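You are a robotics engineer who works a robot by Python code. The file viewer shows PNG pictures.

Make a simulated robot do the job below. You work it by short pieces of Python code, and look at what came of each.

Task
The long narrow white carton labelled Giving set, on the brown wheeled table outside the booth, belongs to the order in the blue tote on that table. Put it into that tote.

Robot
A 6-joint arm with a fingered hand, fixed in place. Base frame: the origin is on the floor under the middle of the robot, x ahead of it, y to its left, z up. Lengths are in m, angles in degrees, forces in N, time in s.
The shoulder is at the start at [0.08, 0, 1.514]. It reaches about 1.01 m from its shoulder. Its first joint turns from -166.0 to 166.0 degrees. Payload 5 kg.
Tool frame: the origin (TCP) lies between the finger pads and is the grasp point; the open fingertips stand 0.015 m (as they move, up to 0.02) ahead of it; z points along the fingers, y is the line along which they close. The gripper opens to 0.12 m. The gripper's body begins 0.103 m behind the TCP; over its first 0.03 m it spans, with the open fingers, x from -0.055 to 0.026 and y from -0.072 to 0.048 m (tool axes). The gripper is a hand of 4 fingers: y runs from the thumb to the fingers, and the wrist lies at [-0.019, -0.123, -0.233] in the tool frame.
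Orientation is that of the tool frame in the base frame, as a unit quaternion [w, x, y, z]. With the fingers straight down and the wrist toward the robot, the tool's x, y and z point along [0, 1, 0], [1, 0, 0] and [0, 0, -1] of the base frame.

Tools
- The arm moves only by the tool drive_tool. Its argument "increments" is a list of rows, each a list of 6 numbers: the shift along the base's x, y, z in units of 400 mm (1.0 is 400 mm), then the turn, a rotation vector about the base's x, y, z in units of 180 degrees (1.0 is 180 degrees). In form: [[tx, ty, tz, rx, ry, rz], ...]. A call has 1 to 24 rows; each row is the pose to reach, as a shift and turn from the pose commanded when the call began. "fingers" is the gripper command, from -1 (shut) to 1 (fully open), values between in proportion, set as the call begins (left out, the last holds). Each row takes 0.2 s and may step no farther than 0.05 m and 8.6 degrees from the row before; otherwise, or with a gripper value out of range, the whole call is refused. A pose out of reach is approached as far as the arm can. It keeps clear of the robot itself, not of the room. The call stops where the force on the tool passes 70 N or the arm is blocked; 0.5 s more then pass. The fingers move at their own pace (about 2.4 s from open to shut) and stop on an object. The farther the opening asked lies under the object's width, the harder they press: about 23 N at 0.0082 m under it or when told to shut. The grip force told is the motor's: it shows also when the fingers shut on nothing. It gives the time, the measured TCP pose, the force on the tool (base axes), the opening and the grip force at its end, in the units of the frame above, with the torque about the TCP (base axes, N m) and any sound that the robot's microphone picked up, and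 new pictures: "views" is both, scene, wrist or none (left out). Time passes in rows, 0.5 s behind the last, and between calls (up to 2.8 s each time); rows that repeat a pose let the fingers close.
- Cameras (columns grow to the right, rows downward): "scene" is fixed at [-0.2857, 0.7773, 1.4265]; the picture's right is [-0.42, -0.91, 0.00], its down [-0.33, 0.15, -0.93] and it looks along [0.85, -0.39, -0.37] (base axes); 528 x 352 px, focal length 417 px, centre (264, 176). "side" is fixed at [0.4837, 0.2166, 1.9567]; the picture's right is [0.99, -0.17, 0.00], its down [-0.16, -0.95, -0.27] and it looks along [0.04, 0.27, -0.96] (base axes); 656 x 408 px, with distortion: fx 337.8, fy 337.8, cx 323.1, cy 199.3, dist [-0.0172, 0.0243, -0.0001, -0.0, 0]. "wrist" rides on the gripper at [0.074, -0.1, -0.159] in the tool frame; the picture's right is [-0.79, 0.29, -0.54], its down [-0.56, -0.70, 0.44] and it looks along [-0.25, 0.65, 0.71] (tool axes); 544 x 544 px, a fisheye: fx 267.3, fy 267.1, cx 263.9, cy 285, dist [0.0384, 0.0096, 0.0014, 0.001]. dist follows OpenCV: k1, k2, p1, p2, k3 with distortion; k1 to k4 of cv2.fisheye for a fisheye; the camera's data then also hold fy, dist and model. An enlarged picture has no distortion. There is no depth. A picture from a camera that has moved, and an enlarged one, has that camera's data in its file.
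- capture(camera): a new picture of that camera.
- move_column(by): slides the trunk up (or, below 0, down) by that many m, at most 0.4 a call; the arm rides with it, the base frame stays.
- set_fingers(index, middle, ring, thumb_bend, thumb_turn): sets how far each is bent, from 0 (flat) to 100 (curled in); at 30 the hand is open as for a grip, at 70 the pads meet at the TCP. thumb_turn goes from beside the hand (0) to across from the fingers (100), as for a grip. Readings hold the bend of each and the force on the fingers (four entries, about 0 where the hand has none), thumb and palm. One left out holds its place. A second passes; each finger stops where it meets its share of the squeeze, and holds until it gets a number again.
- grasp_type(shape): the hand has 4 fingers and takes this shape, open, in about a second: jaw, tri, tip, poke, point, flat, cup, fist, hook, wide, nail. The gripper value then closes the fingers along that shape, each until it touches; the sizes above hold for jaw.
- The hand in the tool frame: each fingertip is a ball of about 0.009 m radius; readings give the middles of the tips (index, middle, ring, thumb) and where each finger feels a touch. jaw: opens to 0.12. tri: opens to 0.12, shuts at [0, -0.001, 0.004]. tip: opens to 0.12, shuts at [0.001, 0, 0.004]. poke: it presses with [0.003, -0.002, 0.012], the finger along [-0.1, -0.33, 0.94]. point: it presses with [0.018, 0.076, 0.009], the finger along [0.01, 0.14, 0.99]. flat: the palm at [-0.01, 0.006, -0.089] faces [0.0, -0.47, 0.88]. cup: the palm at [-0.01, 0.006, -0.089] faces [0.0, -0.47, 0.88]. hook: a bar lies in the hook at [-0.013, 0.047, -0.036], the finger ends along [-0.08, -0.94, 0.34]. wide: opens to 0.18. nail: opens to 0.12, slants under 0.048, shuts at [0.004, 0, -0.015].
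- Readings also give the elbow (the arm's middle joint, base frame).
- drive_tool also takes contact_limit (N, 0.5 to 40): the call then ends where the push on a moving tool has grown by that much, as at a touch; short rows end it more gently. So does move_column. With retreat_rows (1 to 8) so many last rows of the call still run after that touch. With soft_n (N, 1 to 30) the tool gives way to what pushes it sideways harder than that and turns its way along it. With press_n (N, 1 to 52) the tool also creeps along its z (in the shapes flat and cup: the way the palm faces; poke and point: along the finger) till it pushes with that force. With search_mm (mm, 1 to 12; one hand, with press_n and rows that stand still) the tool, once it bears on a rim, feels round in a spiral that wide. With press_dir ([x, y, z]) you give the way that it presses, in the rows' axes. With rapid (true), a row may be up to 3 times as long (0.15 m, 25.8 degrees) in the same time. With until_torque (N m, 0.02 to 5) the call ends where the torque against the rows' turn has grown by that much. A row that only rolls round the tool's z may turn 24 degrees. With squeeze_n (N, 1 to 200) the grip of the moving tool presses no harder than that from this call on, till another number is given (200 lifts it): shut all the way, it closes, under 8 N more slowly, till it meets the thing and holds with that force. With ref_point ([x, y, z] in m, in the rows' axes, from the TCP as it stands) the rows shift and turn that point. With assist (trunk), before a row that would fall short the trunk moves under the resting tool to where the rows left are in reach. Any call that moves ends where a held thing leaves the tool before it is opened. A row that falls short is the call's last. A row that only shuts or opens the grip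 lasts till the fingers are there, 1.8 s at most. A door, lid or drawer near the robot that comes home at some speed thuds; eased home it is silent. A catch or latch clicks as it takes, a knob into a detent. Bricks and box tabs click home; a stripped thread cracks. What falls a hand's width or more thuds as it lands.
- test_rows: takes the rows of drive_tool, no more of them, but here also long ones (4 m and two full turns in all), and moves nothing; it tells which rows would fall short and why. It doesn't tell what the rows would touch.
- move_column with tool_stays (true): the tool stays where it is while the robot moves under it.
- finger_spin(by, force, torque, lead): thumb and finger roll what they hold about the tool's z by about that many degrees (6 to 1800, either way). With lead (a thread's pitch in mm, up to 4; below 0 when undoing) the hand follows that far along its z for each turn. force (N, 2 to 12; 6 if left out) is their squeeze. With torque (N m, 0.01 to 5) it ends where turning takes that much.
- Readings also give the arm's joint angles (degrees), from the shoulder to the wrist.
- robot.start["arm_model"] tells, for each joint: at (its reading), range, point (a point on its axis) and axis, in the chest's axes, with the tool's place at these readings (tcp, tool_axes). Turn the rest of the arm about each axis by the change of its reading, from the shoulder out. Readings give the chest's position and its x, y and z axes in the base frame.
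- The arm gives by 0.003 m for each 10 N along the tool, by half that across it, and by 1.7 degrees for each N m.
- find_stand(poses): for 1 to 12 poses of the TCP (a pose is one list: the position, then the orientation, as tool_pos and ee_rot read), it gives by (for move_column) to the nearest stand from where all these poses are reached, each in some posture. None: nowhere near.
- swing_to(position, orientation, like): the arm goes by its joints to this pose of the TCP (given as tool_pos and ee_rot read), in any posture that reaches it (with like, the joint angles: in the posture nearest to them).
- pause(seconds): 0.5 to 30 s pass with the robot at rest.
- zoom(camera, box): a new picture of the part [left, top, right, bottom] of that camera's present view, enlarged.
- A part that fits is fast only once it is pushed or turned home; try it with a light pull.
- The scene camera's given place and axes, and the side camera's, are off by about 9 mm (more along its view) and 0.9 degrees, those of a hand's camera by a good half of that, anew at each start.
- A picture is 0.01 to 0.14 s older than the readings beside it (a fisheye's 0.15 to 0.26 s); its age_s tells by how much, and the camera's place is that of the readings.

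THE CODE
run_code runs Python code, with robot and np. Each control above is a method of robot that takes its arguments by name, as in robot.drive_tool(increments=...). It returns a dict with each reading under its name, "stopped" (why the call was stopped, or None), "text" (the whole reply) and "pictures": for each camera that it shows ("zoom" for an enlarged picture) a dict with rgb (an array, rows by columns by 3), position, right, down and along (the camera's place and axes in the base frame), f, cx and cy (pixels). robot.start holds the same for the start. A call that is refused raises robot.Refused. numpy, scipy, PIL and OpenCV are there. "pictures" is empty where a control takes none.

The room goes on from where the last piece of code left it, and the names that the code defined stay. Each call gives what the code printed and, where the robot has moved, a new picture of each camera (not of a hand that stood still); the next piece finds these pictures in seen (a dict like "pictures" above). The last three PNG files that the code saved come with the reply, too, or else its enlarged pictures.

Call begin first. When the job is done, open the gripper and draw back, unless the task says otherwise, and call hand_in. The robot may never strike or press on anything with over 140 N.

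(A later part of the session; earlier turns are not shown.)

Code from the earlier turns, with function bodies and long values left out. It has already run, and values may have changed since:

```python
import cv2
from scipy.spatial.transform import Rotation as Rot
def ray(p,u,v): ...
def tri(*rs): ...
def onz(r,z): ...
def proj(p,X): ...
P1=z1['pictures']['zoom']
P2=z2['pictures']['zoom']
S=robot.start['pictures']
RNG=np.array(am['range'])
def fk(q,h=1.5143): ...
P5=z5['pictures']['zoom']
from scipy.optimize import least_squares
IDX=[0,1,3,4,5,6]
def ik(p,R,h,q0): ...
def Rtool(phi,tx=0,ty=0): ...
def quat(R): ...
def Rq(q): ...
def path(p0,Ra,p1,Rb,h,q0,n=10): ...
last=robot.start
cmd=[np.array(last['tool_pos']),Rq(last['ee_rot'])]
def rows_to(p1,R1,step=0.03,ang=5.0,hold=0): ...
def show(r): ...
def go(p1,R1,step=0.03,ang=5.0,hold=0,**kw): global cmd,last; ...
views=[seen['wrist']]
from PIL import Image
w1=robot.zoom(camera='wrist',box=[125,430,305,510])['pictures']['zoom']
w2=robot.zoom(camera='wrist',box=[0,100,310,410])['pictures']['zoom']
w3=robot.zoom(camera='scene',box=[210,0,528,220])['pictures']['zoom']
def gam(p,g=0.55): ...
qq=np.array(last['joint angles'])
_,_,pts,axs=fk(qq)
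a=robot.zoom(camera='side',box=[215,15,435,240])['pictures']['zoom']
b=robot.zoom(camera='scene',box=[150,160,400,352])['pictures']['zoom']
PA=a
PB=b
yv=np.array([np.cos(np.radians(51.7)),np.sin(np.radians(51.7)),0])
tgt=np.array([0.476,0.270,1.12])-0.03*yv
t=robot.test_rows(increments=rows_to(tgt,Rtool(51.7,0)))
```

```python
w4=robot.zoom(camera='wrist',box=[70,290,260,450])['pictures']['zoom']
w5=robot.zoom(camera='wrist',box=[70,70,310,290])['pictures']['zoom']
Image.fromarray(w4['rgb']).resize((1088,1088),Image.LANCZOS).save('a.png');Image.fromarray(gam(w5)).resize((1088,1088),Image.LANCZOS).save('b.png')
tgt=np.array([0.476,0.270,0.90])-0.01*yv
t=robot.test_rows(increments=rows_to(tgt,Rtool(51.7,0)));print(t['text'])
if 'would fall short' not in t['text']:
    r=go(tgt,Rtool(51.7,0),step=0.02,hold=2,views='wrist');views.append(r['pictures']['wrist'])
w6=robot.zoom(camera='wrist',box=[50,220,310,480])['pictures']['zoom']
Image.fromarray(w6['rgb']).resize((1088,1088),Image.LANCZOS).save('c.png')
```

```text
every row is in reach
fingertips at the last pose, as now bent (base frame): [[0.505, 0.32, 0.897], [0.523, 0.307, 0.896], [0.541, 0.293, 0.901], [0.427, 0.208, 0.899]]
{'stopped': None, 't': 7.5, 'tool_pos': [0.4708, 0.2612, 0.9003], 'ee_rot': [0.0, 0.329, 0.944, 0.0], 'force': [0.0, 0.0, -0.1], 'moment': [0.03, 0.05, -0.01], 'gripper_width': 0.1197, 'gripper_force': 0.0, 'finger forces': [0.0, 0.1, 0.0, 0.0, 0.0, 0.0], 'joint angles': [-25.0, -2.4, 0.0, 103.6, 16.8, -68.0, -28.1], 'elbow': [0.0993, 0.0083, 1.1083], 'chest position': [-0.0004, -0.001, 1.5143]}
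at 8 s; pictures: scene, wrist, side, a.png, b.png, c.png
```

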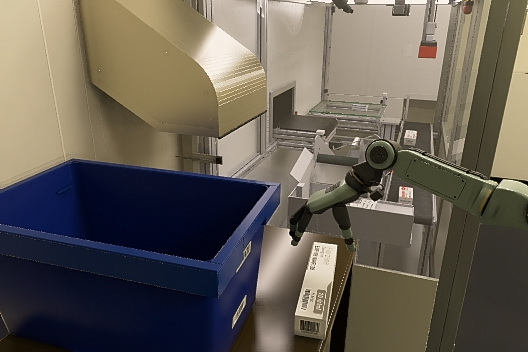

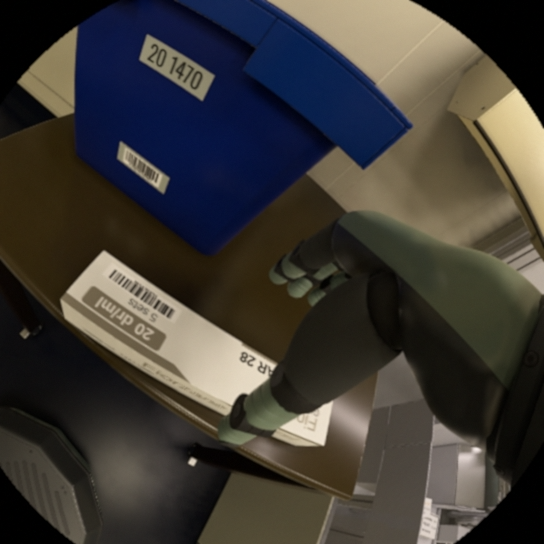

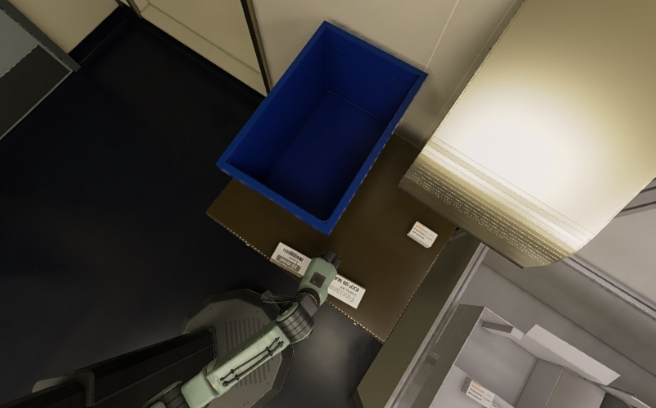

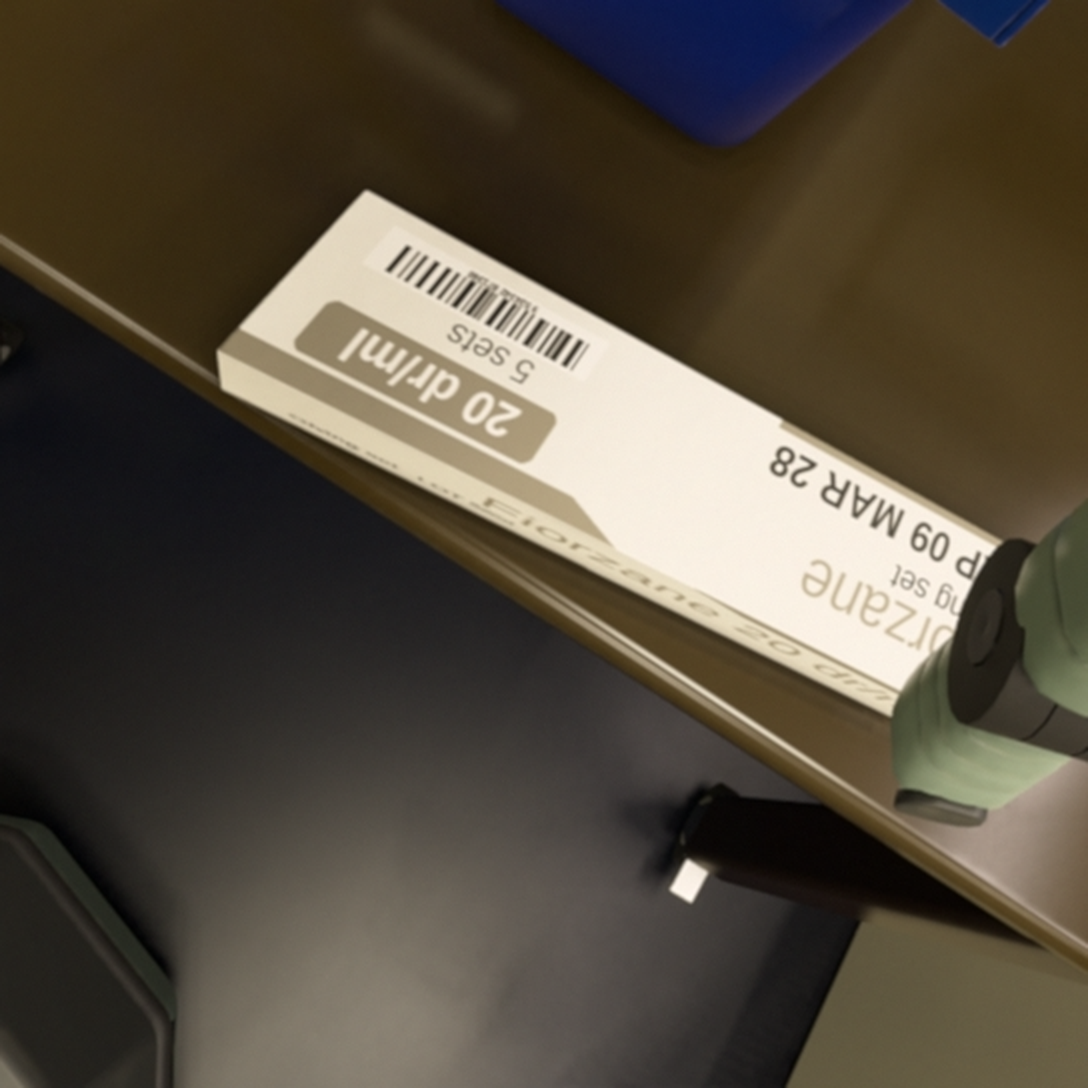

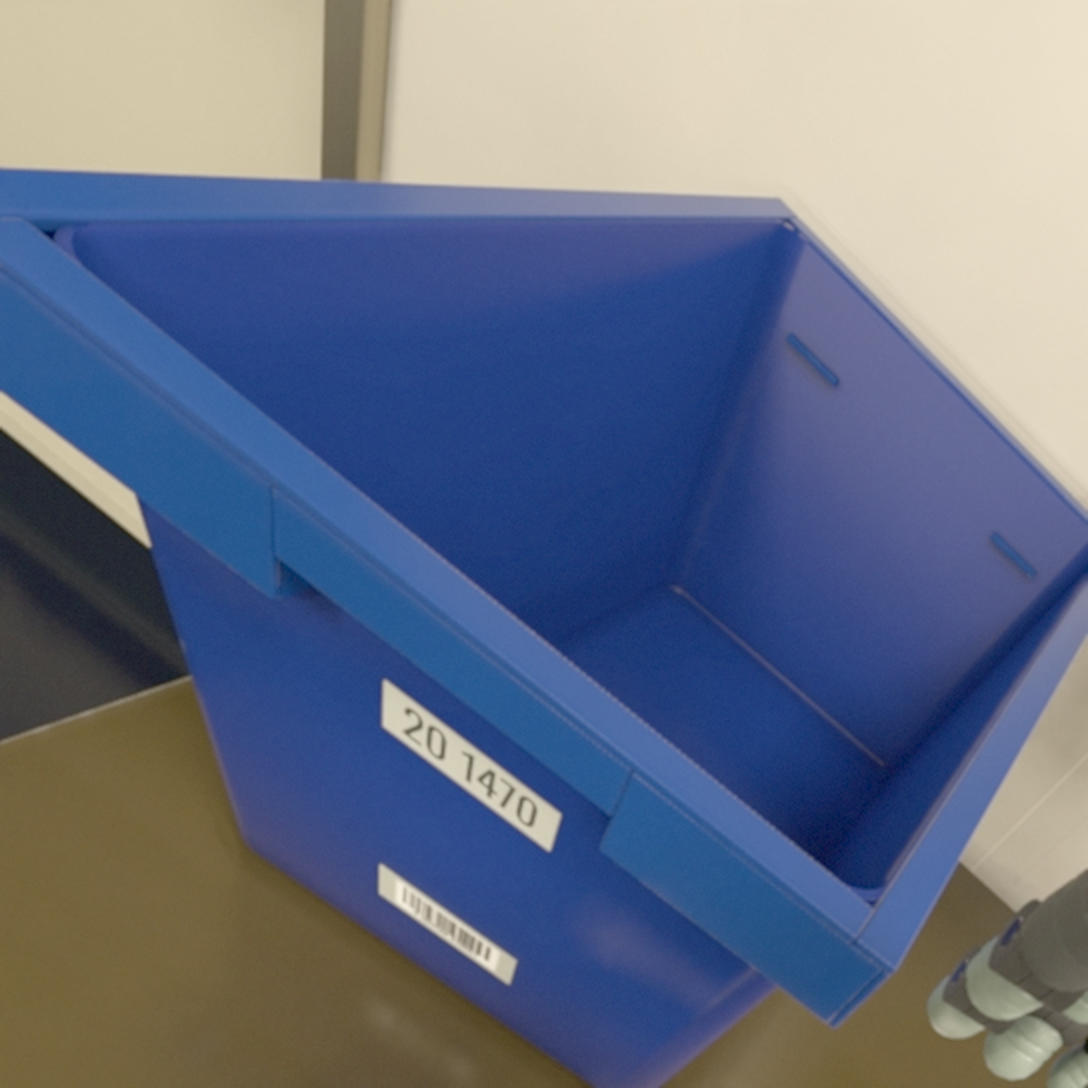

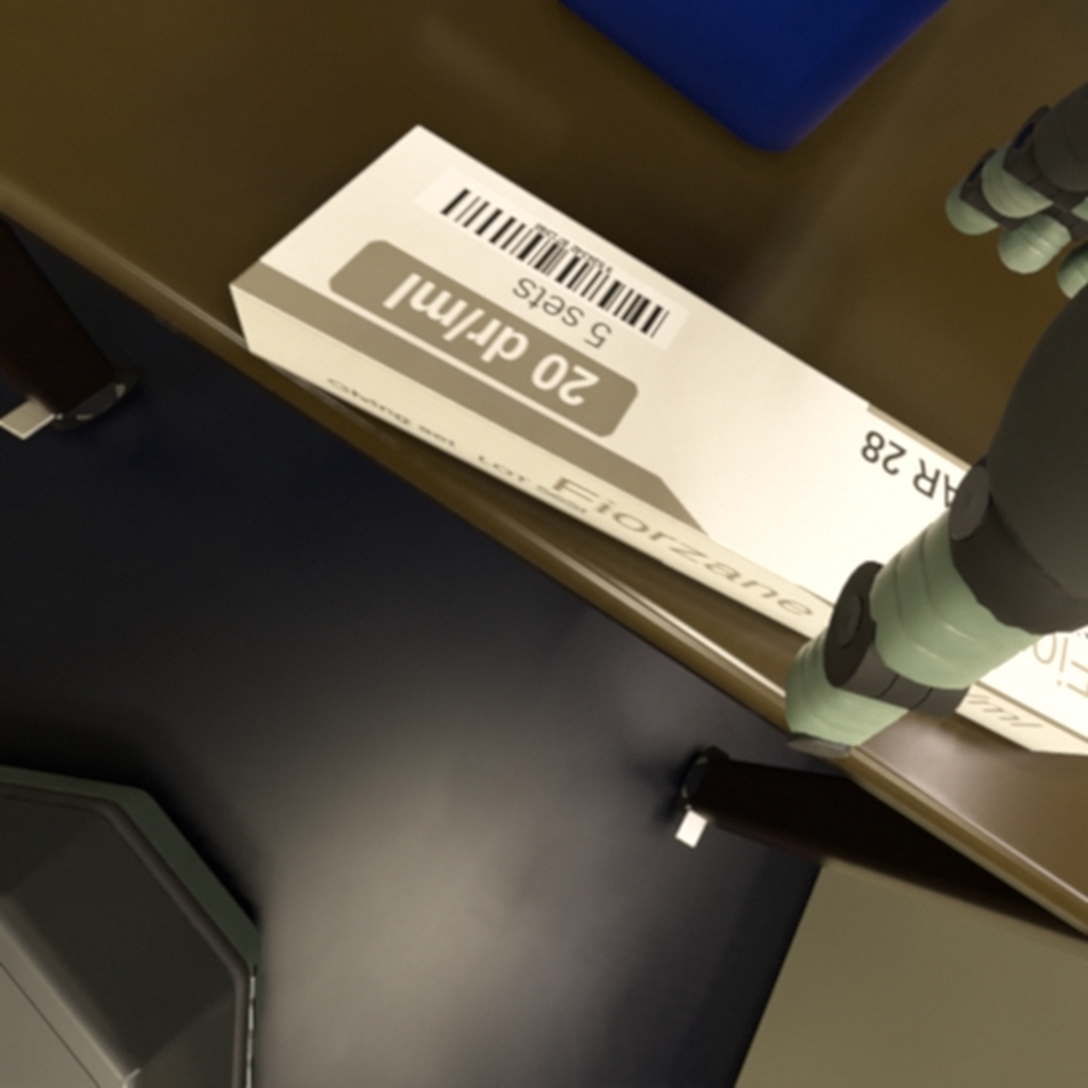

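```python
h=lambda u,v:(u/2-0.25,v/2-0.25)
V2=views[2];V3=views[3]
base={'scene':S['scene'],'side':S['side']}
# (camera kind, picture, reference picture giving the camera's own axes, pixel)
def O(kind,p,uv,ref=None): 
    o,d=ray(p,*uv); ref=ref if ref is not None else base[kind]
    return (kind,o,d,np.array([ref['right'],ref['down'],ref['along']]).T)
sd=lambda p,uv:O('side',p,uv); sc=lambda p,uv:O('scene',p,uv)
W0=lambda uv:O('wrist',S['wrist'],uv,S['wrist'])
W=lambda p,uv,i:O('wrist',p,uv,views[i])
obs={
'A':[sd(P1,(163,70)),sc(P2,(193,254)),W(w1,(112,202),1),W(w4,h(367,190),2),W(w6,h(418,125),3)],
'D':[sd(P1,(122,143)),sc(P2,(281,267)),W(w1,(87,344),1),W(w4,h(218,350),2),W(w6,h(230,286),3)],
'B':[sd(P1,(516,265)),sc(P2,(245,48)),W(w1,(485,164),1)],
'C':[sd(P1,(477,344)),sc(P2,(312,56)),W(w1,(495,259),1),W(V3,(323,445),3)],
'E':[sd(P1,(354,177)),W(w1,(349,177),1),W(w4,h(783,417),2),W(w6,h(869,401),3)],
'Db':[sc(P2,(277,323)),W(w4,h(220,387),2),W(w6,h(247,347),3),W(w1,(73,332),1)],
'NR':[sd(P5,(330,212)),W(w2,(113,457),1),W0((135,476)),sc(PB,h(317,405)),W(V2,(46,98),2)],
'FR':[sd(PA,h(671,800)),sc(PB,h(547,87)),W(w5,h(893,968),2),W(V3,(412,126),3)],
'NL':[W(w2,(305,256),1),sd(PA,h(654,19)),W0((68,135)),W(w5,h(779,198),2)],
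'FL':[W(w2,(413,326),1),sd(PA,h(1033,216)),sc(S['scene'],(72,159)),W(V2,(327,141),2)],
'fl-':[sd(PA,h(668,280)),W(w2,(299,350),1),W(w5,h(677,589),2)],
'fl+':[W0((176,231)),W(w2,(365,377),1),W(w5,h(885,766),2)],
}
names=list(obs);kinds=['scene','side','wrist']
def corr(ob,x):
    kind,o,d,Rc=ob;k=kinds.index(kind);t=x[6*k:6*k+3];r=x[6*k+3:6*k+6]
    return o+Rc@t,Rot.from_rotvec(Rc@r).apply(d)
def res(x):
    out=[]
    for k,(st,sr) in enumerate([(0.007,0.010),(0.007,0.010),(0.004,0.006)]):
        out+=list(x[6*k:6*k+3]/st)+list(x[6*k+3:6*k+6]/sr)
    for i,n in enumerate(names):
        X=x[18+3*i:21+3*i]
        for ob in obs[n]:
            o,d=corr(ob,x);v=X-o;out+=list(np.cross(v/np.linalg.norm(v),d)/0.003)
    return np.array(out)
x0=np.r_[np.zeros(18),np.concatenate([tri(*[(o[1],o[2]) for o in obs[n]])[0] for n in names])]
sol=least_squares(res,x0,loss='soft_l1');XC=sol.x
print(XC[:18].reshape(3,6));Pts={n:XC[18+3*i:21+3*i] for i,n in enumerate(names)}
for n in names: print(n,Pts[n],tri(*[corr(o,XC) for o in obs[n]])[1])
cc=sum(Pts[k] for k in 'ABCD')/4;ax=Pts['B']+Pts['C']-Pts['A']-Pts['D']
print('carton',cc,np.degrees(np.arctan2(ax[1],ax[0])),np.linalg.norm(ax)/2,np.linalg.norm(Pts['A']-Pts['D']))
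tc=sum(Pts[k] for k in ['NR','FR','NL','FL'])/4;av=Pts['NL']+Pts['FL']-Pts['NR']-Pts['FR'];au=Pts['FR']+Pts['FL']-Pts['NR']-Pts['NL']
print('tote',tc,np.degrees(np.arctan2(av[1],av[0])),np.linalg.norm(av)/2,np.degrees(np.arctan2(au[1],au[0])),np.linalg.norm(au)/2)
```

```text
[[ 0.0025  0.0026  0.0001  0.0096  0.0066 -0.0031]
 [-0.0022  0.0024 -0.0041 -0.0105  0.0033  0.0024]
 [-0.0012  0.0001  0.0011 -0.0042 -0.003  -0.001 ]]
A [0.3656 0.3943 0.8053] [0.0008, 0.0004, 0.0003, 0.0005, 0.0005]
D [0.3228 0.3394 0.8054] [0.0012, 0.0001, 0.0007, 0.0004, 0.0008]
B [0.6232 0.1906 0.8071] [0.0006, 0.0006, 0.0009]
C [0.5799 0.1364 0.806 ] [0.0008, 0.0002, 0.0011, 0.0006]
E [0.5071 0.2825 0.8077] [0.0008, 0.0007, 0.0007, 0.0005]
Db [0.3223 0.34   0.7539] [0.0007, 0.0003, 0.0006, 0.0013]
NR [0.2401 0.6082 1.0553] [0.0006, 0.0018, 0.0011, 0.0007, 0.0012]
FR [0.5229 0.3561 1.0549] [0.0008, 0.0004, 0.001, 0.0002]
NL [0.6316 1.045  1.0565] [0.0018, 0.0012, 0.0005, 0.0014]
FL [0.9087 0.7944 1.058 ] [0.0013, 0.0025, 0.0005, 0.0034]
fl- [0.6378 0.9694 0.764 ] [0.0023, 0.001, 0.0025]
fl+ [0.8332 0.7883 0.7729] [0.0029, 0.0033, 0.0031]
carton [0.4729 0.2652 0.806 ] -38.316277019560374 0.3279881521097662 0.06962007970030935
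tote [0.5758 0.7009 1.0562] 48.38659707868939 0.5852526796873629 -41.9186334104026 0.3762095973217819
at 8 s; pictures: none, as the robot has not moved
```

```python
from scipy.optimize import minimize
TC=np.array([0.5758,0.7009,0]);av=np.radians(48.2);V=np.array([np.cos(av),np.sin(av),0]);U=np.array([np.sin(av),-np.cos(av),0])
ZR=1.056;ZF=0.762
def uvz(P):
    P=np.atleast_2d(P)-TC;return np.c_[P@U,P@V,P[:,2]]
def clear(P):
    # distance of points to the tote's walls (points inside or above)
    u,v,z=uvz(P).T;out=[]
    for a,top,bot,outer in ((np.abs(u),0.168,0.138,0.189),(np.abs(v),0.272,0.240,0.293)):
        s=np.clip((z-ZF)/(ZR-ZF),0,1);wall=bot+(top-bot)*s
        dx=np.where(a<wall,wall-a,np.where(a>outer,a-outer,0));dz=np.maximum(z-ZR,0)
        d=np.hypot(dx,dz)
        d=np.where((dz==0)&(dx==0),-np.minimum(ZR-z,a-wall),d)
        d=np.where((dz==0)&(a>outer),-(ZR-z),d)
        out.append(d)
    return np.minimum(*out)
HAND=np.array([[0.008,0.062,0.004,0.012],[-0.036,0.062,0,0.012],[0,-0.062,0.002,0.012],[0.008,0.068,-0.04,0.014],[-0.04,0.068,-0.04,0.014],
 [0,-0.062,-0.05,0.018],[-0.015,0.015,-0.10,0.045],[-0.015,-0.035,-0.125,0.045],[-0.019,-0.08,-0.176,0.045],[0.074,-0.1,-0.159,0.03]])
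def spheres(q,hh):
    p,R,pts,axs=fk(q,hh)
    fa=np.array([pts[5]-axs[4]*s for s in np.linspace(0.02,0.28,27)])
    ws=np.array([pts[5]+axs[5]*s for s in (-0.02,0,0.02)])
    P=np.r_[fa,ws,HAND[:,:3]@R.T+p];rad=np.r_[np.linspace(0.038,0.048,27),[0.042]*3,HAND[:,3]]
    return P,rad,p,R
def carton_pts(p,R,Rg,off,dz=0.02):
    # Rg: tool orientation relative to the carton's frame (x along, y across, z down)
    Rc=R@Rg.T
    c=np.array([[sx*0.164+off,sy*0.035,-dz+sz*0.052] for sx in(-1,1) for sy in(-1,1) for sz in (0,1)])
    return c@Rc.T+p
def Rgr(tx,ty): return Rot.from_euler('y',ty,degrees=True).as_matrix()@Rot.from_euler('x',tx,degrees=True).as_matrix()
def plan(off,gtx,gty,j4min=22,marg=0.015,init=(-55,55,25,0,-60,60,1.4),dz=0.018):
    Rg=Rgr(gtx,gty)
    def un(x):
        q=np.zeros(7);q[IDX]=x[:6]*50;return q,x[6]
    def obj(x):
        q,hh=un(x);p,R,_,_=fk(q,hh);return carton_pts(p,R,Rg,off,dz)[:,2].mean()*10
    def con(x):
        q,hh=un(x);P,rad,p,R=spheres(q,hh);c=carton_pts(p,R,Rg,off,dz)
        return np.r_[clear(P)-rad-marg,clear(c)-0.015,c[:,2]-ZF,uvz(p)[0,1]+0.2]*10
    b=[(RNG[i,0]/50+0.05,RNG[i,1]/50-0.05) for i in IDX]+[(1.0,1.55)];b[2]=(j4min/50,2.9)
    x0=np.r_[np.array(init[:6])/50,init[6]]
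    s=minimize(obj,x0,bounds=b,constraints={'type':'ineq','fun':con},method='SLSQP',options={'maxiter':300})
    q,hh=un(s.x);P,rad,p,R=spheres(q,hh);c=carton_pts(p,R,Rg,off,dz);Rc=R@Rg.T
    print(f'off {off} g {gtx},{gty} ok {s.success} viol {con(s.x).min()/10:.4f} drop {c[:,2].mean()-ZF-0.026:.3f} low {c[:,2].min()-ZF:.3f} h {hh:.3f} q',q.round(0),'tcp uvz',uvz(p)[0].round(3),'axis az',round(np.degrees(np.arctan2(Rc[1,0],Rc[0,0]))),'pitch',round(np.degrees(np.arcsin(-Rc[2,0]))),'roll',round(np.degrees(np.arcsin(Rc[2,1]))))
    return q,hh,p,R
for off in (0.014,0.04,0.07):
    for g in ((0,0),(10,0),(10,10),(10,-10)):
        plan(off,*g)
```

```text
off 0.014 g 0,0 ok True viol -0.0000 drop 0.048 low 0.012 h 1.367 q [-55.  59.   0.  22. -13. -64.  67.] tcp uvz [ 0.01  -0.086  0.841] axis az 85 pitch -9 roll -18
off 0.014 g 10,0 ok True viol -0.0000 drop 0.047 low 0.018 h 1.367 q [-55.  59.   0.  22. -13. -64.  66.] tcp uvz [ 0.01  -0.089  0.84 ] axis az 85 pitch -9 roll -8
off 0.014 g 10,10 ok True viol -0.0000 drop 0.047 low 0.031 h 1.352 q [-53.  60.   0.  22. -10. -72. 100.] tcp uvz [ 0.033 -0.081  0.842] axis az 50 pitch -2 roll -19
off 0.014 g 10,-10 ok True viol 0.0000 drop 0.048 low 0.000 h 1.346 q [-56.  61.   0.  22. -13. -69.  62.] tcp uvz [ 0.008 -0.093  0.84 ] axis az 86 pitch -16 roll -9
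off 0.04 g 0,0 ok True viol 0.0000 drop 0.045 low 0.015 h 1.351 q [-53.  60.   0.  22.  -9. -77.  97.] tcp uvz [ 0.033 -0.108  0.836] axis az 49 pitch -6 roll -28
off 0.04 g 10,0 ok True viol -0.0000 drop 0.044 low 0.019 h 1.352 q [-53.  60.   0.  22.  -9. -77.  97.] tcp uvz [ 0.033 -0.108  0.836] axis az 48 pitch -6 roll -18
off 0.04 g 10,10 ok True viol 0.0000 drop 0.039 low 0.020 h 1.351 q [-53.  60.   0.  22. -10. -77.  97.] tcp uvz [ 0.033 -0.104  0.836] axis az 51 pitch 3 roll -18
off 0.04 g 10,-10 ok True viol -0.0000 drop 0.048 low 0.009 h 1.367 q [-55.  59.   0.  22. -15. -69.  63.] tcp uvz [ 0.024 -0.112  0.835] axis az 86 pitch -12 roll -9
off 0.07 g 0,0 ok True viol 0.0000 drop 0.106 low 0.000 h 1.475 q [-65.  52.   0.  22. -58. -56.  27.] tcp uvz [ 0.055 -0.094  0.948] axis az 138 pitch 44 roll 0
off 0.07 g 10,0 ok True viol -0.0000 drop 0.037 low 0.026 h 1.351 q [-53.  60.   0.  22.  -9. -83.  94.] tcp uvz [ 0.033 -0.135  0.833] axis az 50 pitch 0 roll -18
off 0.07 g 10,10 ok True viol -0.0000 drop 0.027 low 0.000 h 1.381 q [-54.  57.   0.  22. -11. -77.  97.] tcp uvz [ 0.035 -0.133  0.831] axis az 52 pitch 7 roll -16
off 0.07 g 10,-10 ok True viol -0.0000 drop 0.047 low 0.013 h 1.352 q [-53.  60.   0.  22.  -8. -83.  94.] tcp uvz [ 0.032 -0.137  0.832] axis az 47 pitch -9 roll -19
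at 8 s; pictures: none, as the robot has not moved
```

```python
for off,g in ((0.05,(6,12)),(0.05,(6,16)),(0.06,(6,14))):
    plan(off,*g,init=(-53,60,22,-10,-77,97,1.36))
OFF=0.055;G=(6,14);Rg=Rgr(*G)
Rc0=Rtool(51.7);cc=np.array([0.4729,0.2652,0.806])
pg=cc-OFF*Rc0[:,0]-[0,0,0.019];RG=Rc0@Rg
print(pg,(np.array([[0.008,0.058,0.004],[-0.014,0.058,0.005],[-0.036,0.058,0],[0,-0.058,0.002]])@RG.T+pg))
q=path(cmd[0],cmd[1],pg,RG,1.514,last['joint angles'],n=3)
r=go(pg+[0,0,0.06],RG,step=0.02,ang=3,hold=3,fingers=0.72)
a=robot.zoom(camera='scene',box=[260,170,420,340])
b=robot.zoom(camera='side',box=[255,225,385,335])
```

```text
off 0.05 g 6,12 ok True viol 0.0000 drop 0.034 low 0.004 h 1.351 q [-53.  60.   0.  22. -10. -79.  97.] tcp uvz [ 0.034 -0.113  0.835] axis az 53 pitch 7 roll -21
off 0.05 g 6,16 ok True viol -0.0000 drop 0.032 low 0.000 h 1.381 q [-54.  57.   0.  22. -11. -73.  99.] tcp uvz [ 0.035 -0.113  0.834] axis az 53 pitch 8 roll -21
off 0.06 g 6,14 ok True viol 0.0000 drop 0.030 low 0.000 h 1.391 q [-54.  56.   0.  22. -12. -74.  99.] tcp uvz [ 0.036 -0.123  0.832] axis az 53 pitch 7 roll -20
[0.5161 0.2311 0.787 ] [[0.5436 0.2824 0.7792]
 [0.5601 0.2692 0.7729]
 [0.5781 0.2556 0.7724]
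 [0.481  0.1851 0.791 ]]
0.33 [-21.   1.   0.  93.  23. -67. -33.] 0.0 elbow [0.12 0.02 1.11] wrist [0.44 0.14 1.1 ]
0.67 [-17.   6.   0.  81.  28. -66. -39.] 0.0 elbow [0.16 0.02 1.11] wrist [0.48 0.12 1.06]
1.0 [-14.  12.   0.  66.  32. -64. -45.] 0.0 elbow [0.2  0.03 1.12] wrist [0.52 0.11 1.02]
{'stopped': None, 't': 9.4, 'tool_pos': [0.5155, 0.2316, 0.8474], 'ee_rot': [-0.133, 0.321, 0.938, -0.007], 'force': [-0.6, 0.3, -0.6], 'moment': [0.01, -0.01, 0.0], 'gripper_width': 0.1037, 'gripper_force': 0.0, 'finger forces': [0.0, 0.0, 0.0, 0.1, 0.0, 0.0], 'joint angles': [-13.5, 10.0, 0.0, 79.7, 30.2, -73.6, -38.6], 'elbow': [0.185, 0.0239, 1.1176], 'chest position': [-0.0005, -0.0008, 1.5143]}
at 9 s; pictures: scene, wrist, side, 028_zoom.png, 029_zoom.png
```

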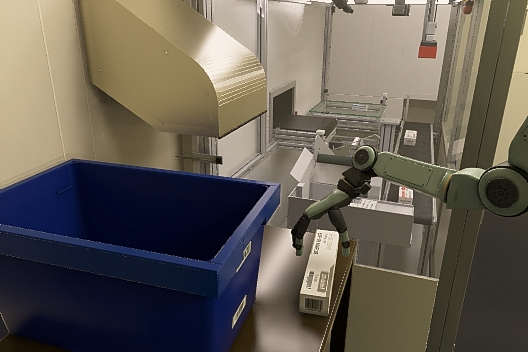

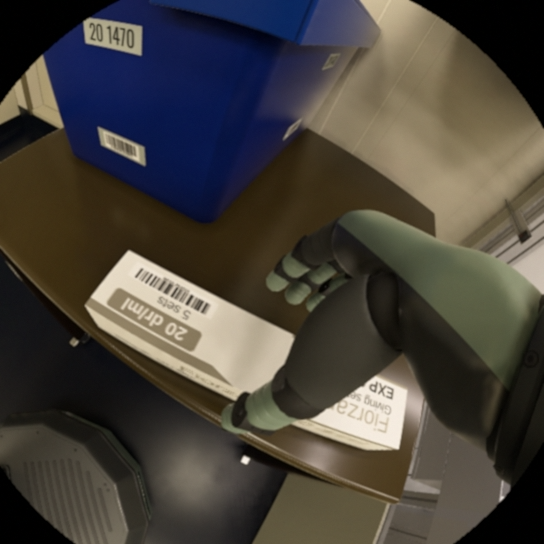

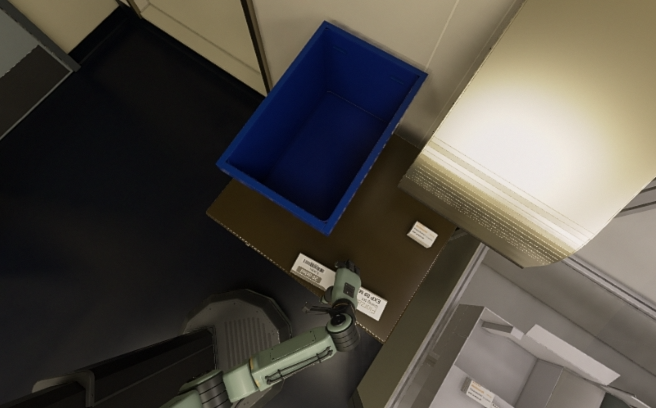

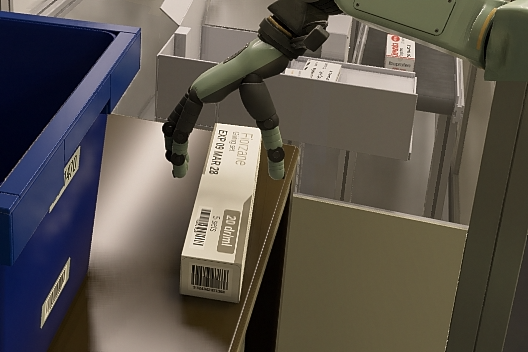

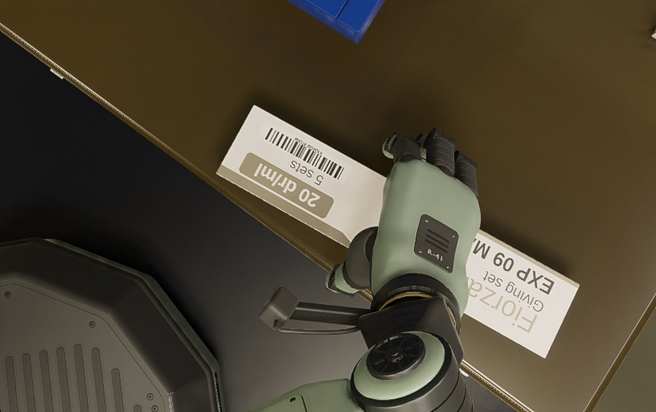

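```python
print(last['text'])
a1=a['pictures']['zoom'];b1=b['pictures']['zoom']
r=robot.pause(seconds=2);print(r['text'])
b2=robot.zoom(camera='side',box=[255,225,385,335])['pictures']['zoom']
print('change',np.abs(cv2.GaussianBlur(b2['rgb'],(5,5),0).astype(int)-cv2.GaussianBlur(b1['rgb'],(5,5),0)).max())
wv=robot.capture(camera='wrist')['pictures']['wrist'];views.append(wv)
ob={'A':[sd(b1,(254,105)),sc(a1,(181,256)),W(wv,(129,250),4)],
'D':[sd(b1,(217,172)),sc(a1,(241,266)),W(wv,(85,305),4)],
'B':[sd(b1,(579,285)),sc(a1,(217,123)),W(wv,(407,390),4)],
'C':[sd(b1,(545,358)),W(wv,(399,448),4)]}
P2n={}
for n in ob:
    P2n[n],e=tri(*[corr(o,XC) for o in ob[n]]);print(n,P2n[n],e,P2n[n]-Pts[n])
cc=sum(P2n[k] for k in 'ABCD')/4;ax=P2n['B']+P2n['C']-P2n['A']-P2n['D']
print('carton',cc,np.degrees(np.arctan2(ax[1],ax[0])),np.linalg.norm(ax)/2)
Image.fromarray(b2['rgb']).save('a.png')
```

```text
t: 9.4
tool_pos: [0.5155, 0.2316, 0.8474]
ee_rot: [-0.133, 0.321, 0.938, -0.007]
force: [-0.6, 0.3, -0.6]
mean force: [0.16, 0.07, -0.07]
moment: [0.01, -0.01, 0.0]
gripper_width: 0.1037
gripper_force: 0.0
shape: jaw
bend: [36.0, 36.0, 35.0, 35.0, 98.0]
finger forces: [0.0, 0.0, 0.0, 0.1, 0.0, 0.0]
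fingertips: [[0.0081, 0.0598, 0.006], [-0.0138, 0.0616, 0.0054], [-0.0358, 0.0626, 0.0005], [-0.0005, -0.0623, 0.0033]]
joint angles: [-13.5, 10.0, 0.0, 79.7, 30.2, -73.6, -38.6]
elbow: [0.185, 0.0239, 1.1176]
joints allow a turn about the tool's z of: [150.0, -70.0]
trunk travel left (down, up): [-0.793, 0.047]
chest position: [-0.0005, -0.0008, 1.5143]
chest axes: [[1.0, 0.0, 0.0001], [0.0, 1.0, -0.0001], [-0.0001, 0.0001, 1.0]]
t: 11.4
tool_pos: [0.5157, 0.2316, 0.8474]
ee_rot: [-0.133, 0.321, 0.938, -0.007]
force: [0.1, -0.4, -1.0]
mean force: [0.11, -0.04, -0.08]
moment: [-0.01, -0.01, -0.04]
gripper_width: 0.1037
gripper_force: 0.1
shape: jaw
bend: [36.0, 36.0, 35.0, 35.0, 98.0]
finger forces: [0.0, 0.1, 0.0, 0.0, 0.0, 0.0]
fingertips: [[0.0081, 0.0598, 0.006], [-0.0138, 0.0616, 0.0054], [-0.0358, 0.0626, 0.0005], [-0.0005, -0.0623, 0.0033]]
joint angles: [-13.5, 10.0, 0.0, 79.7, 30.2, -73.6, -38.6]
elbow: [0.185, 0.0239, 1.1176]
trunk travel left (down, up): [-0.793, 0.047]
chest position: [-0.0002, -0.0009, 1.5143]
chest axes: [[1.0, 0.0, 0.0], [0.0, 1.0, 0.0], [0.0, 0.0, 1.0]]
change 26
A [0.4233 0.3476 0.8101] [0.0052, 0.0013, 0.0048] [ 0.0576 -0.0467  0.0048]
D [0.3812 0.2943 0.8093] [0.0054, 0.0017, 0.0048] [ 0.0584 -0.0451  0.0039]
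B [0.6828 0.1427 0.8043] [0.0026, 0.0039, 0.0051] [ 0.0596 -0.0479 -0.0028]
C [0.6452 0.0885 0.7937] [0.0014, 0.0014] [ 0.0653 -0.048  -0.0124]
carton [0.5331 0.2183 0.8043] -38.11972276976836 0.33286204115202983
at 11 s; pictures: scene, wrist, side, a.png
```

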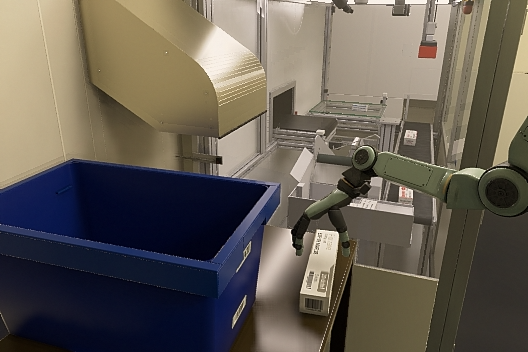

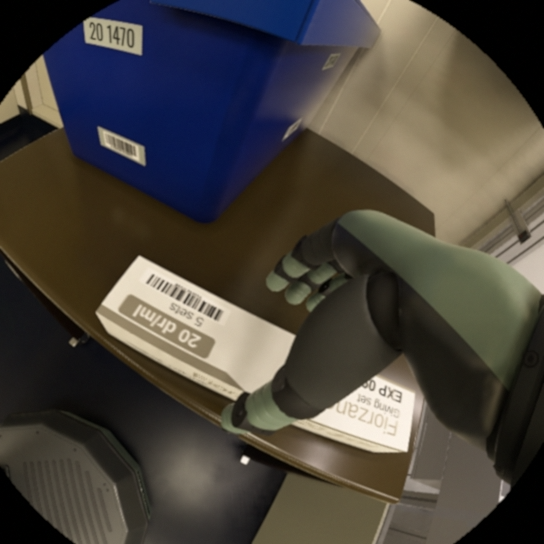

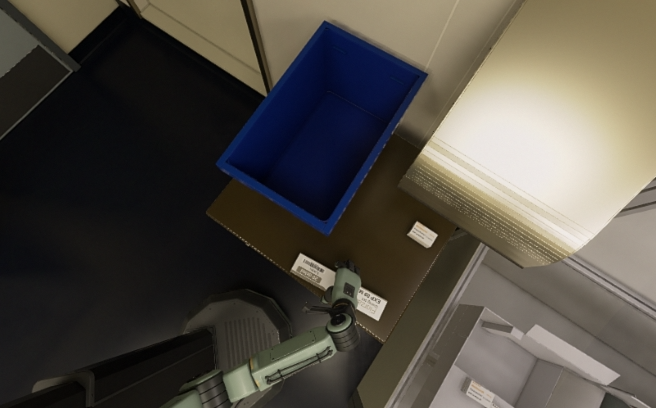

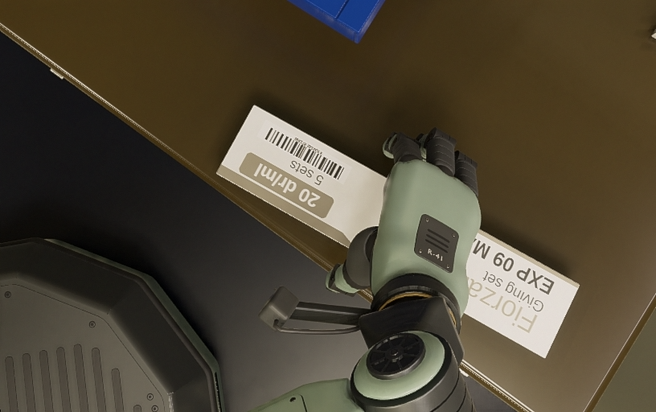

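```python
ob={'A':[sd(b1,(254,105)),sc(a1,(181,256)),W(wv,(139,256),4)],
'D':[sd(b1,(217,172)),sc(a1,(241,266)),W(wv,(96,312),4)],
'B':[sd(b1,(579,285)),sc(a1,(217,123)),W(wv,(415,392),4)],
'C':[sd(b1,(545,358)),W(wv,(407,451),4)]}
for n in ob:
    P2n[n],e=tri(*[corr(o,XC) for o in ob[n]]);print(n,P2n[n],e,P2n[n]-Pts[n])
cc=sum(P2n[k] for k in 'ABCD')/4;ax=P2n['B']+P2n['C']-P2n['A']-P2n['D']
print('carton',cc,np.degrees(np.arctan2(ax[1],ax[0])),np.linalg.norm(ax)/2)
s1=robot.zoom(camera='side',box=[300,210,560,408])['pictures']['zoom']
s2=robot.zoom(camera='scene',box=[300,60,528,352])['pictures']['zoom']
s3=robot.zoom(camera='wrist',box=[200,360,500,544])['pictures']['zoom']
Image.fromarray(gam(s1,0.7)).resize((1312,824),Image.LANCZOS).save('a.png');Image.fromarray(gam(s2,0.7)).resize((1056,704),Image.LANCZOS).save('b.png');Image.fromarray(gam(s3,0.7)).save('c.png')
```

```text
A [0.4279 0.3457 0.8049] [0.0003, 0.0001, 0.0002] [ 0.0623 -0.0486 -0.0005]
D [0.3853 0.2919 0.8035] [0.0008, 0.0004, 0.0005] [ 0.0625 -0.0475 -0.0019]
B [0.6841 0.1408 0.8073] [0.002, 0.0015, 0.0009] [ 0.061  -0.0498  0.0002]
C [0.6424 0.0881 0.8079] [0.0006, 0.0006] [ 0.0625 -0.0483  0.0019]
carton [0.5349 0.2166 0.8059] -38.52293103269489 0.3281074003562099
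at 11 s; pictures: a.png, b.png, c.png
```

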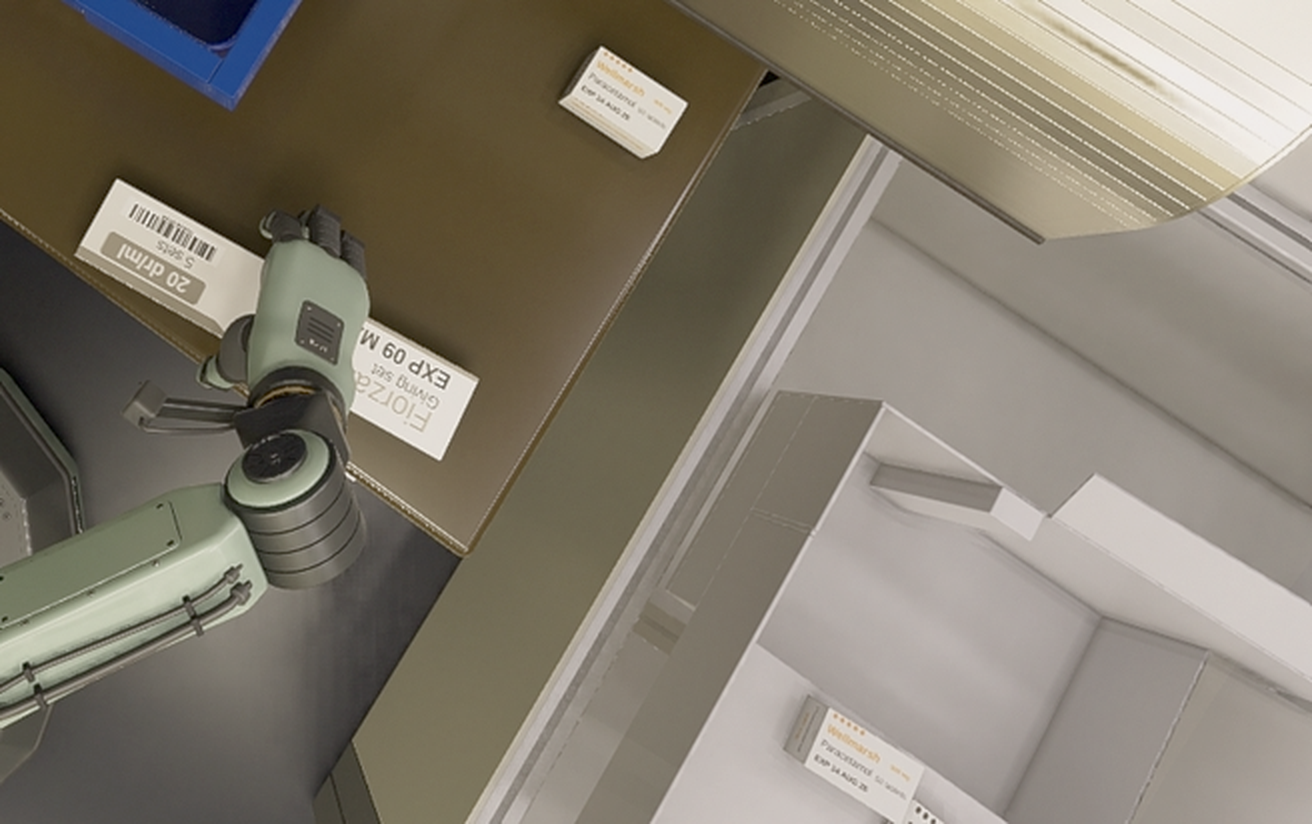

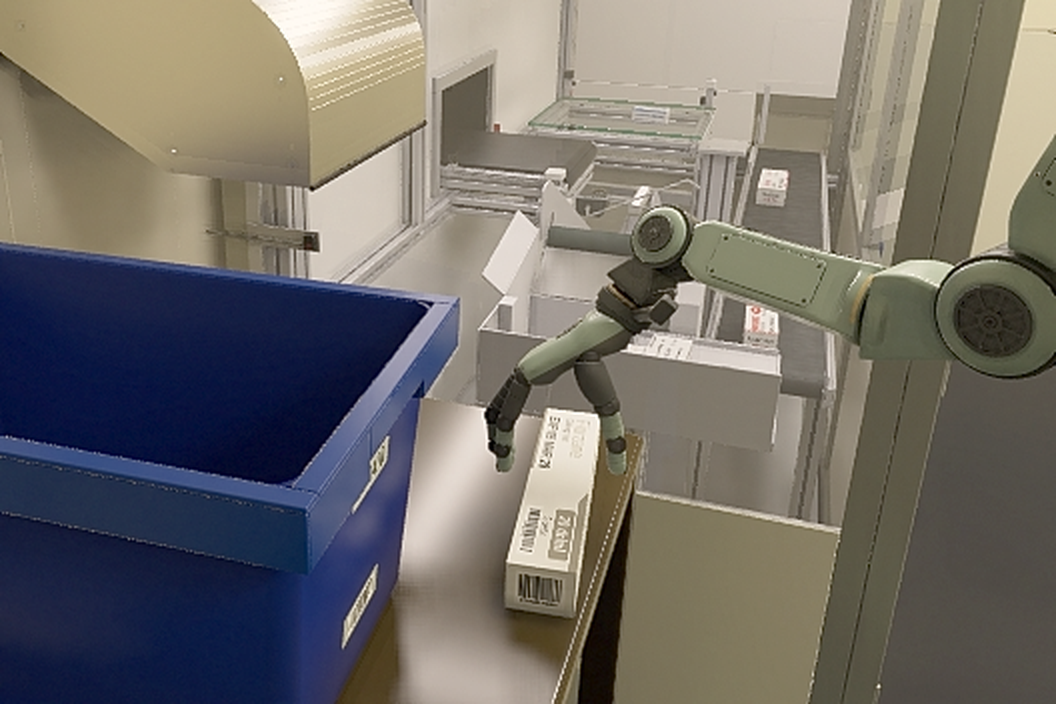

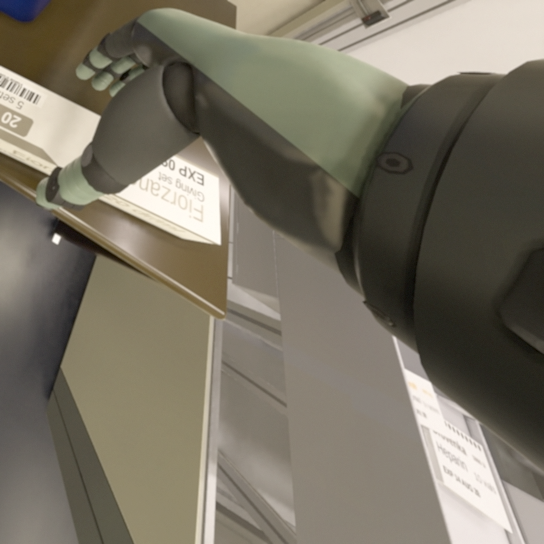

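```python
for uv in [h(353,738),h(450,575)]:
    X=onz(corr(sd(s1,uv),XC),0.0);print('wall foot',X,uvz(X))
X=onz(corr(W(s3,(62,366),4),XC),0.0);print('wall foot w',X,uvz(X))
Rc0=Rtool(51.6);RG=Rc0@Rg
pg=np.array([cc[0],cc[1],0.806])-OFF*Rc0[:,0]-[0,0,0.018]
for dz in (0.06,0):
    q,e=ik(pg+[0,0,dz],RG,1.514,last['joint angles']);P,rad,_,_=spheres(q,1.514)
    print(q.round(0),e,'max u of arm',(uvz(P)[:,0]+rad).max())
print(pg)
```

```text
wall foot [ 0.5773 -0.3034  0.    ] [[ 0.6706 -0.7477  0.    ]]
wall foot [ 0.7384 -0.1381 -0.    ] [[ 0.6804 -0.5171 -0.    ]]
wall foot w [ 0.5815 -0.3124  0.    ] [[ 0.6796 -0.7516  0.    ]]
[ -7.  18.   0.  68.  32. -74. -47.] 2.052107735664545e-08 max u of arm 0.4852361198954966
[ -7.  21.   0.  53.  35. -64. -54.] 2.232568709819079e-11 max u of arm 0.48327260906052855
[0.578  0.1825 0.788 ]
at 11 s; pictures: none, as the robot has not moved
```

```python
r=go(pg+[0,0,0.055],RG,step=0.015,ang=3,hold=4)
a=robot.zoom(camera='scene',box=[260,170,420,340])
b=robot.zoom(camera='side',box=[275,235,405,345])
```

```text
{'stopped': None, 't': 13.5, 'tool_pos': [0.5787, 0.1793, 0.8445], 'ee_rot': [-0.133, 0.321, 0.938, -0.007], 'force': [0.1, -0.2, -0.6], 'moment': [-0.01, -0.02, -0.03], 'gripper_width': 0.1037, 'gripper_force': 0.0, 'finger forces': [0.1, 0.1, 0.0, 0.0, 0.0, 0.0], 'joint angles': [-6.4, 18.4, 0.0, 67.3, 32.3, -73.9, -47.1], 'elbow': [0.2445, 0.0176, 1.1401], 'chest position': [0.0001, -0.001, 1.5143]}
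at 14 s; pictures: scene, wrist, side, 039_zoom.png, 040_zoom.png
```

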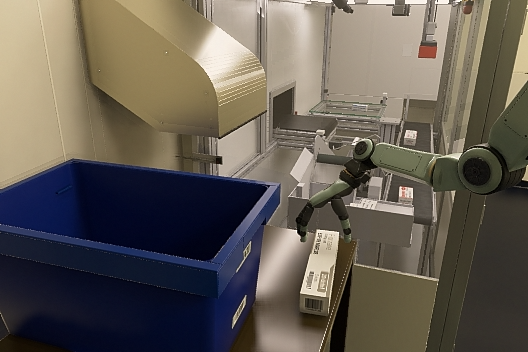

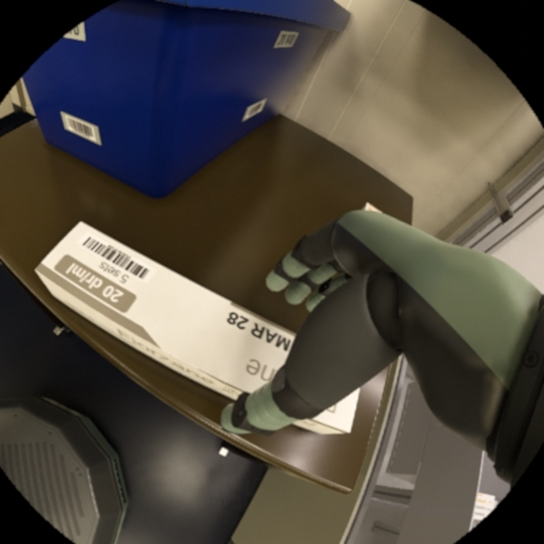

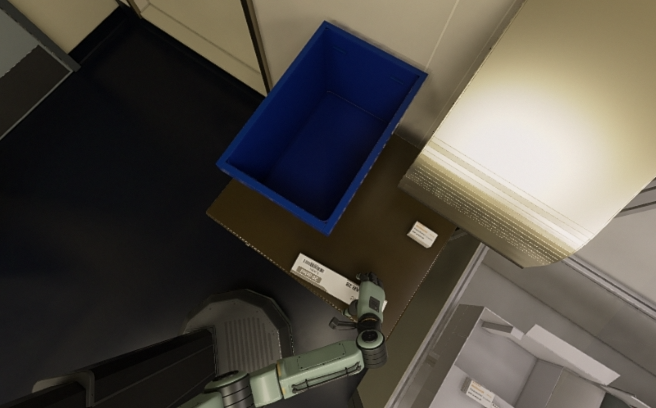

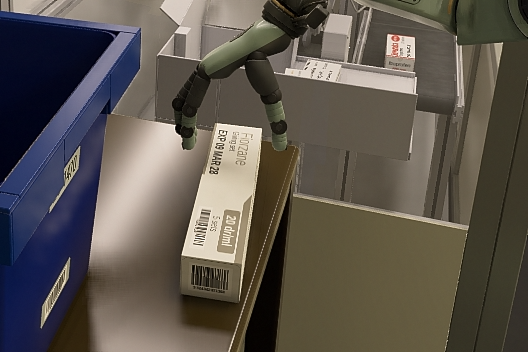

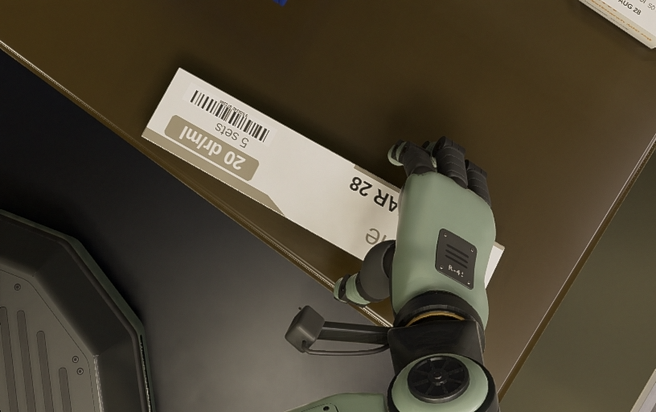

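```python
r=go(pg,RG,step=0.01,ang=3,hold=2,contact_limit=4)
a=robot.zoom(camera='scene',box=[280,200,380,320])
b=robot.zoom(camera='wrist',box=[170,240,370,450])
```

```text
{'stopped': None, 't': 16.3, 'tool_pos': [0.5776, 0.1819, 0.7887], 'ee_rot': [-0.133, 0.321, 0.938, -0.007], 'force': [0.9, -0.4, 0.7], 'moment': [-0.04, -0.03, 0.0], 'gripper_width': 0.1037, 'gripper_force': 0.1, 'finger forces': [0.0, 0.1, 0.1, 0.1, 0.0, 0.0], 'joint angles': [-6.4, 21.4, 0.0, 53.1, 34.7, -64.5, -53.7], 'elbow': [0.2635, 0.0197, 1.1489], 'chest position': [-0.0003, -0.0009, 1.5143]}
at 16 s; pictures: scene, wrist, side, 043_zoom.png, 044_zoom.png
```

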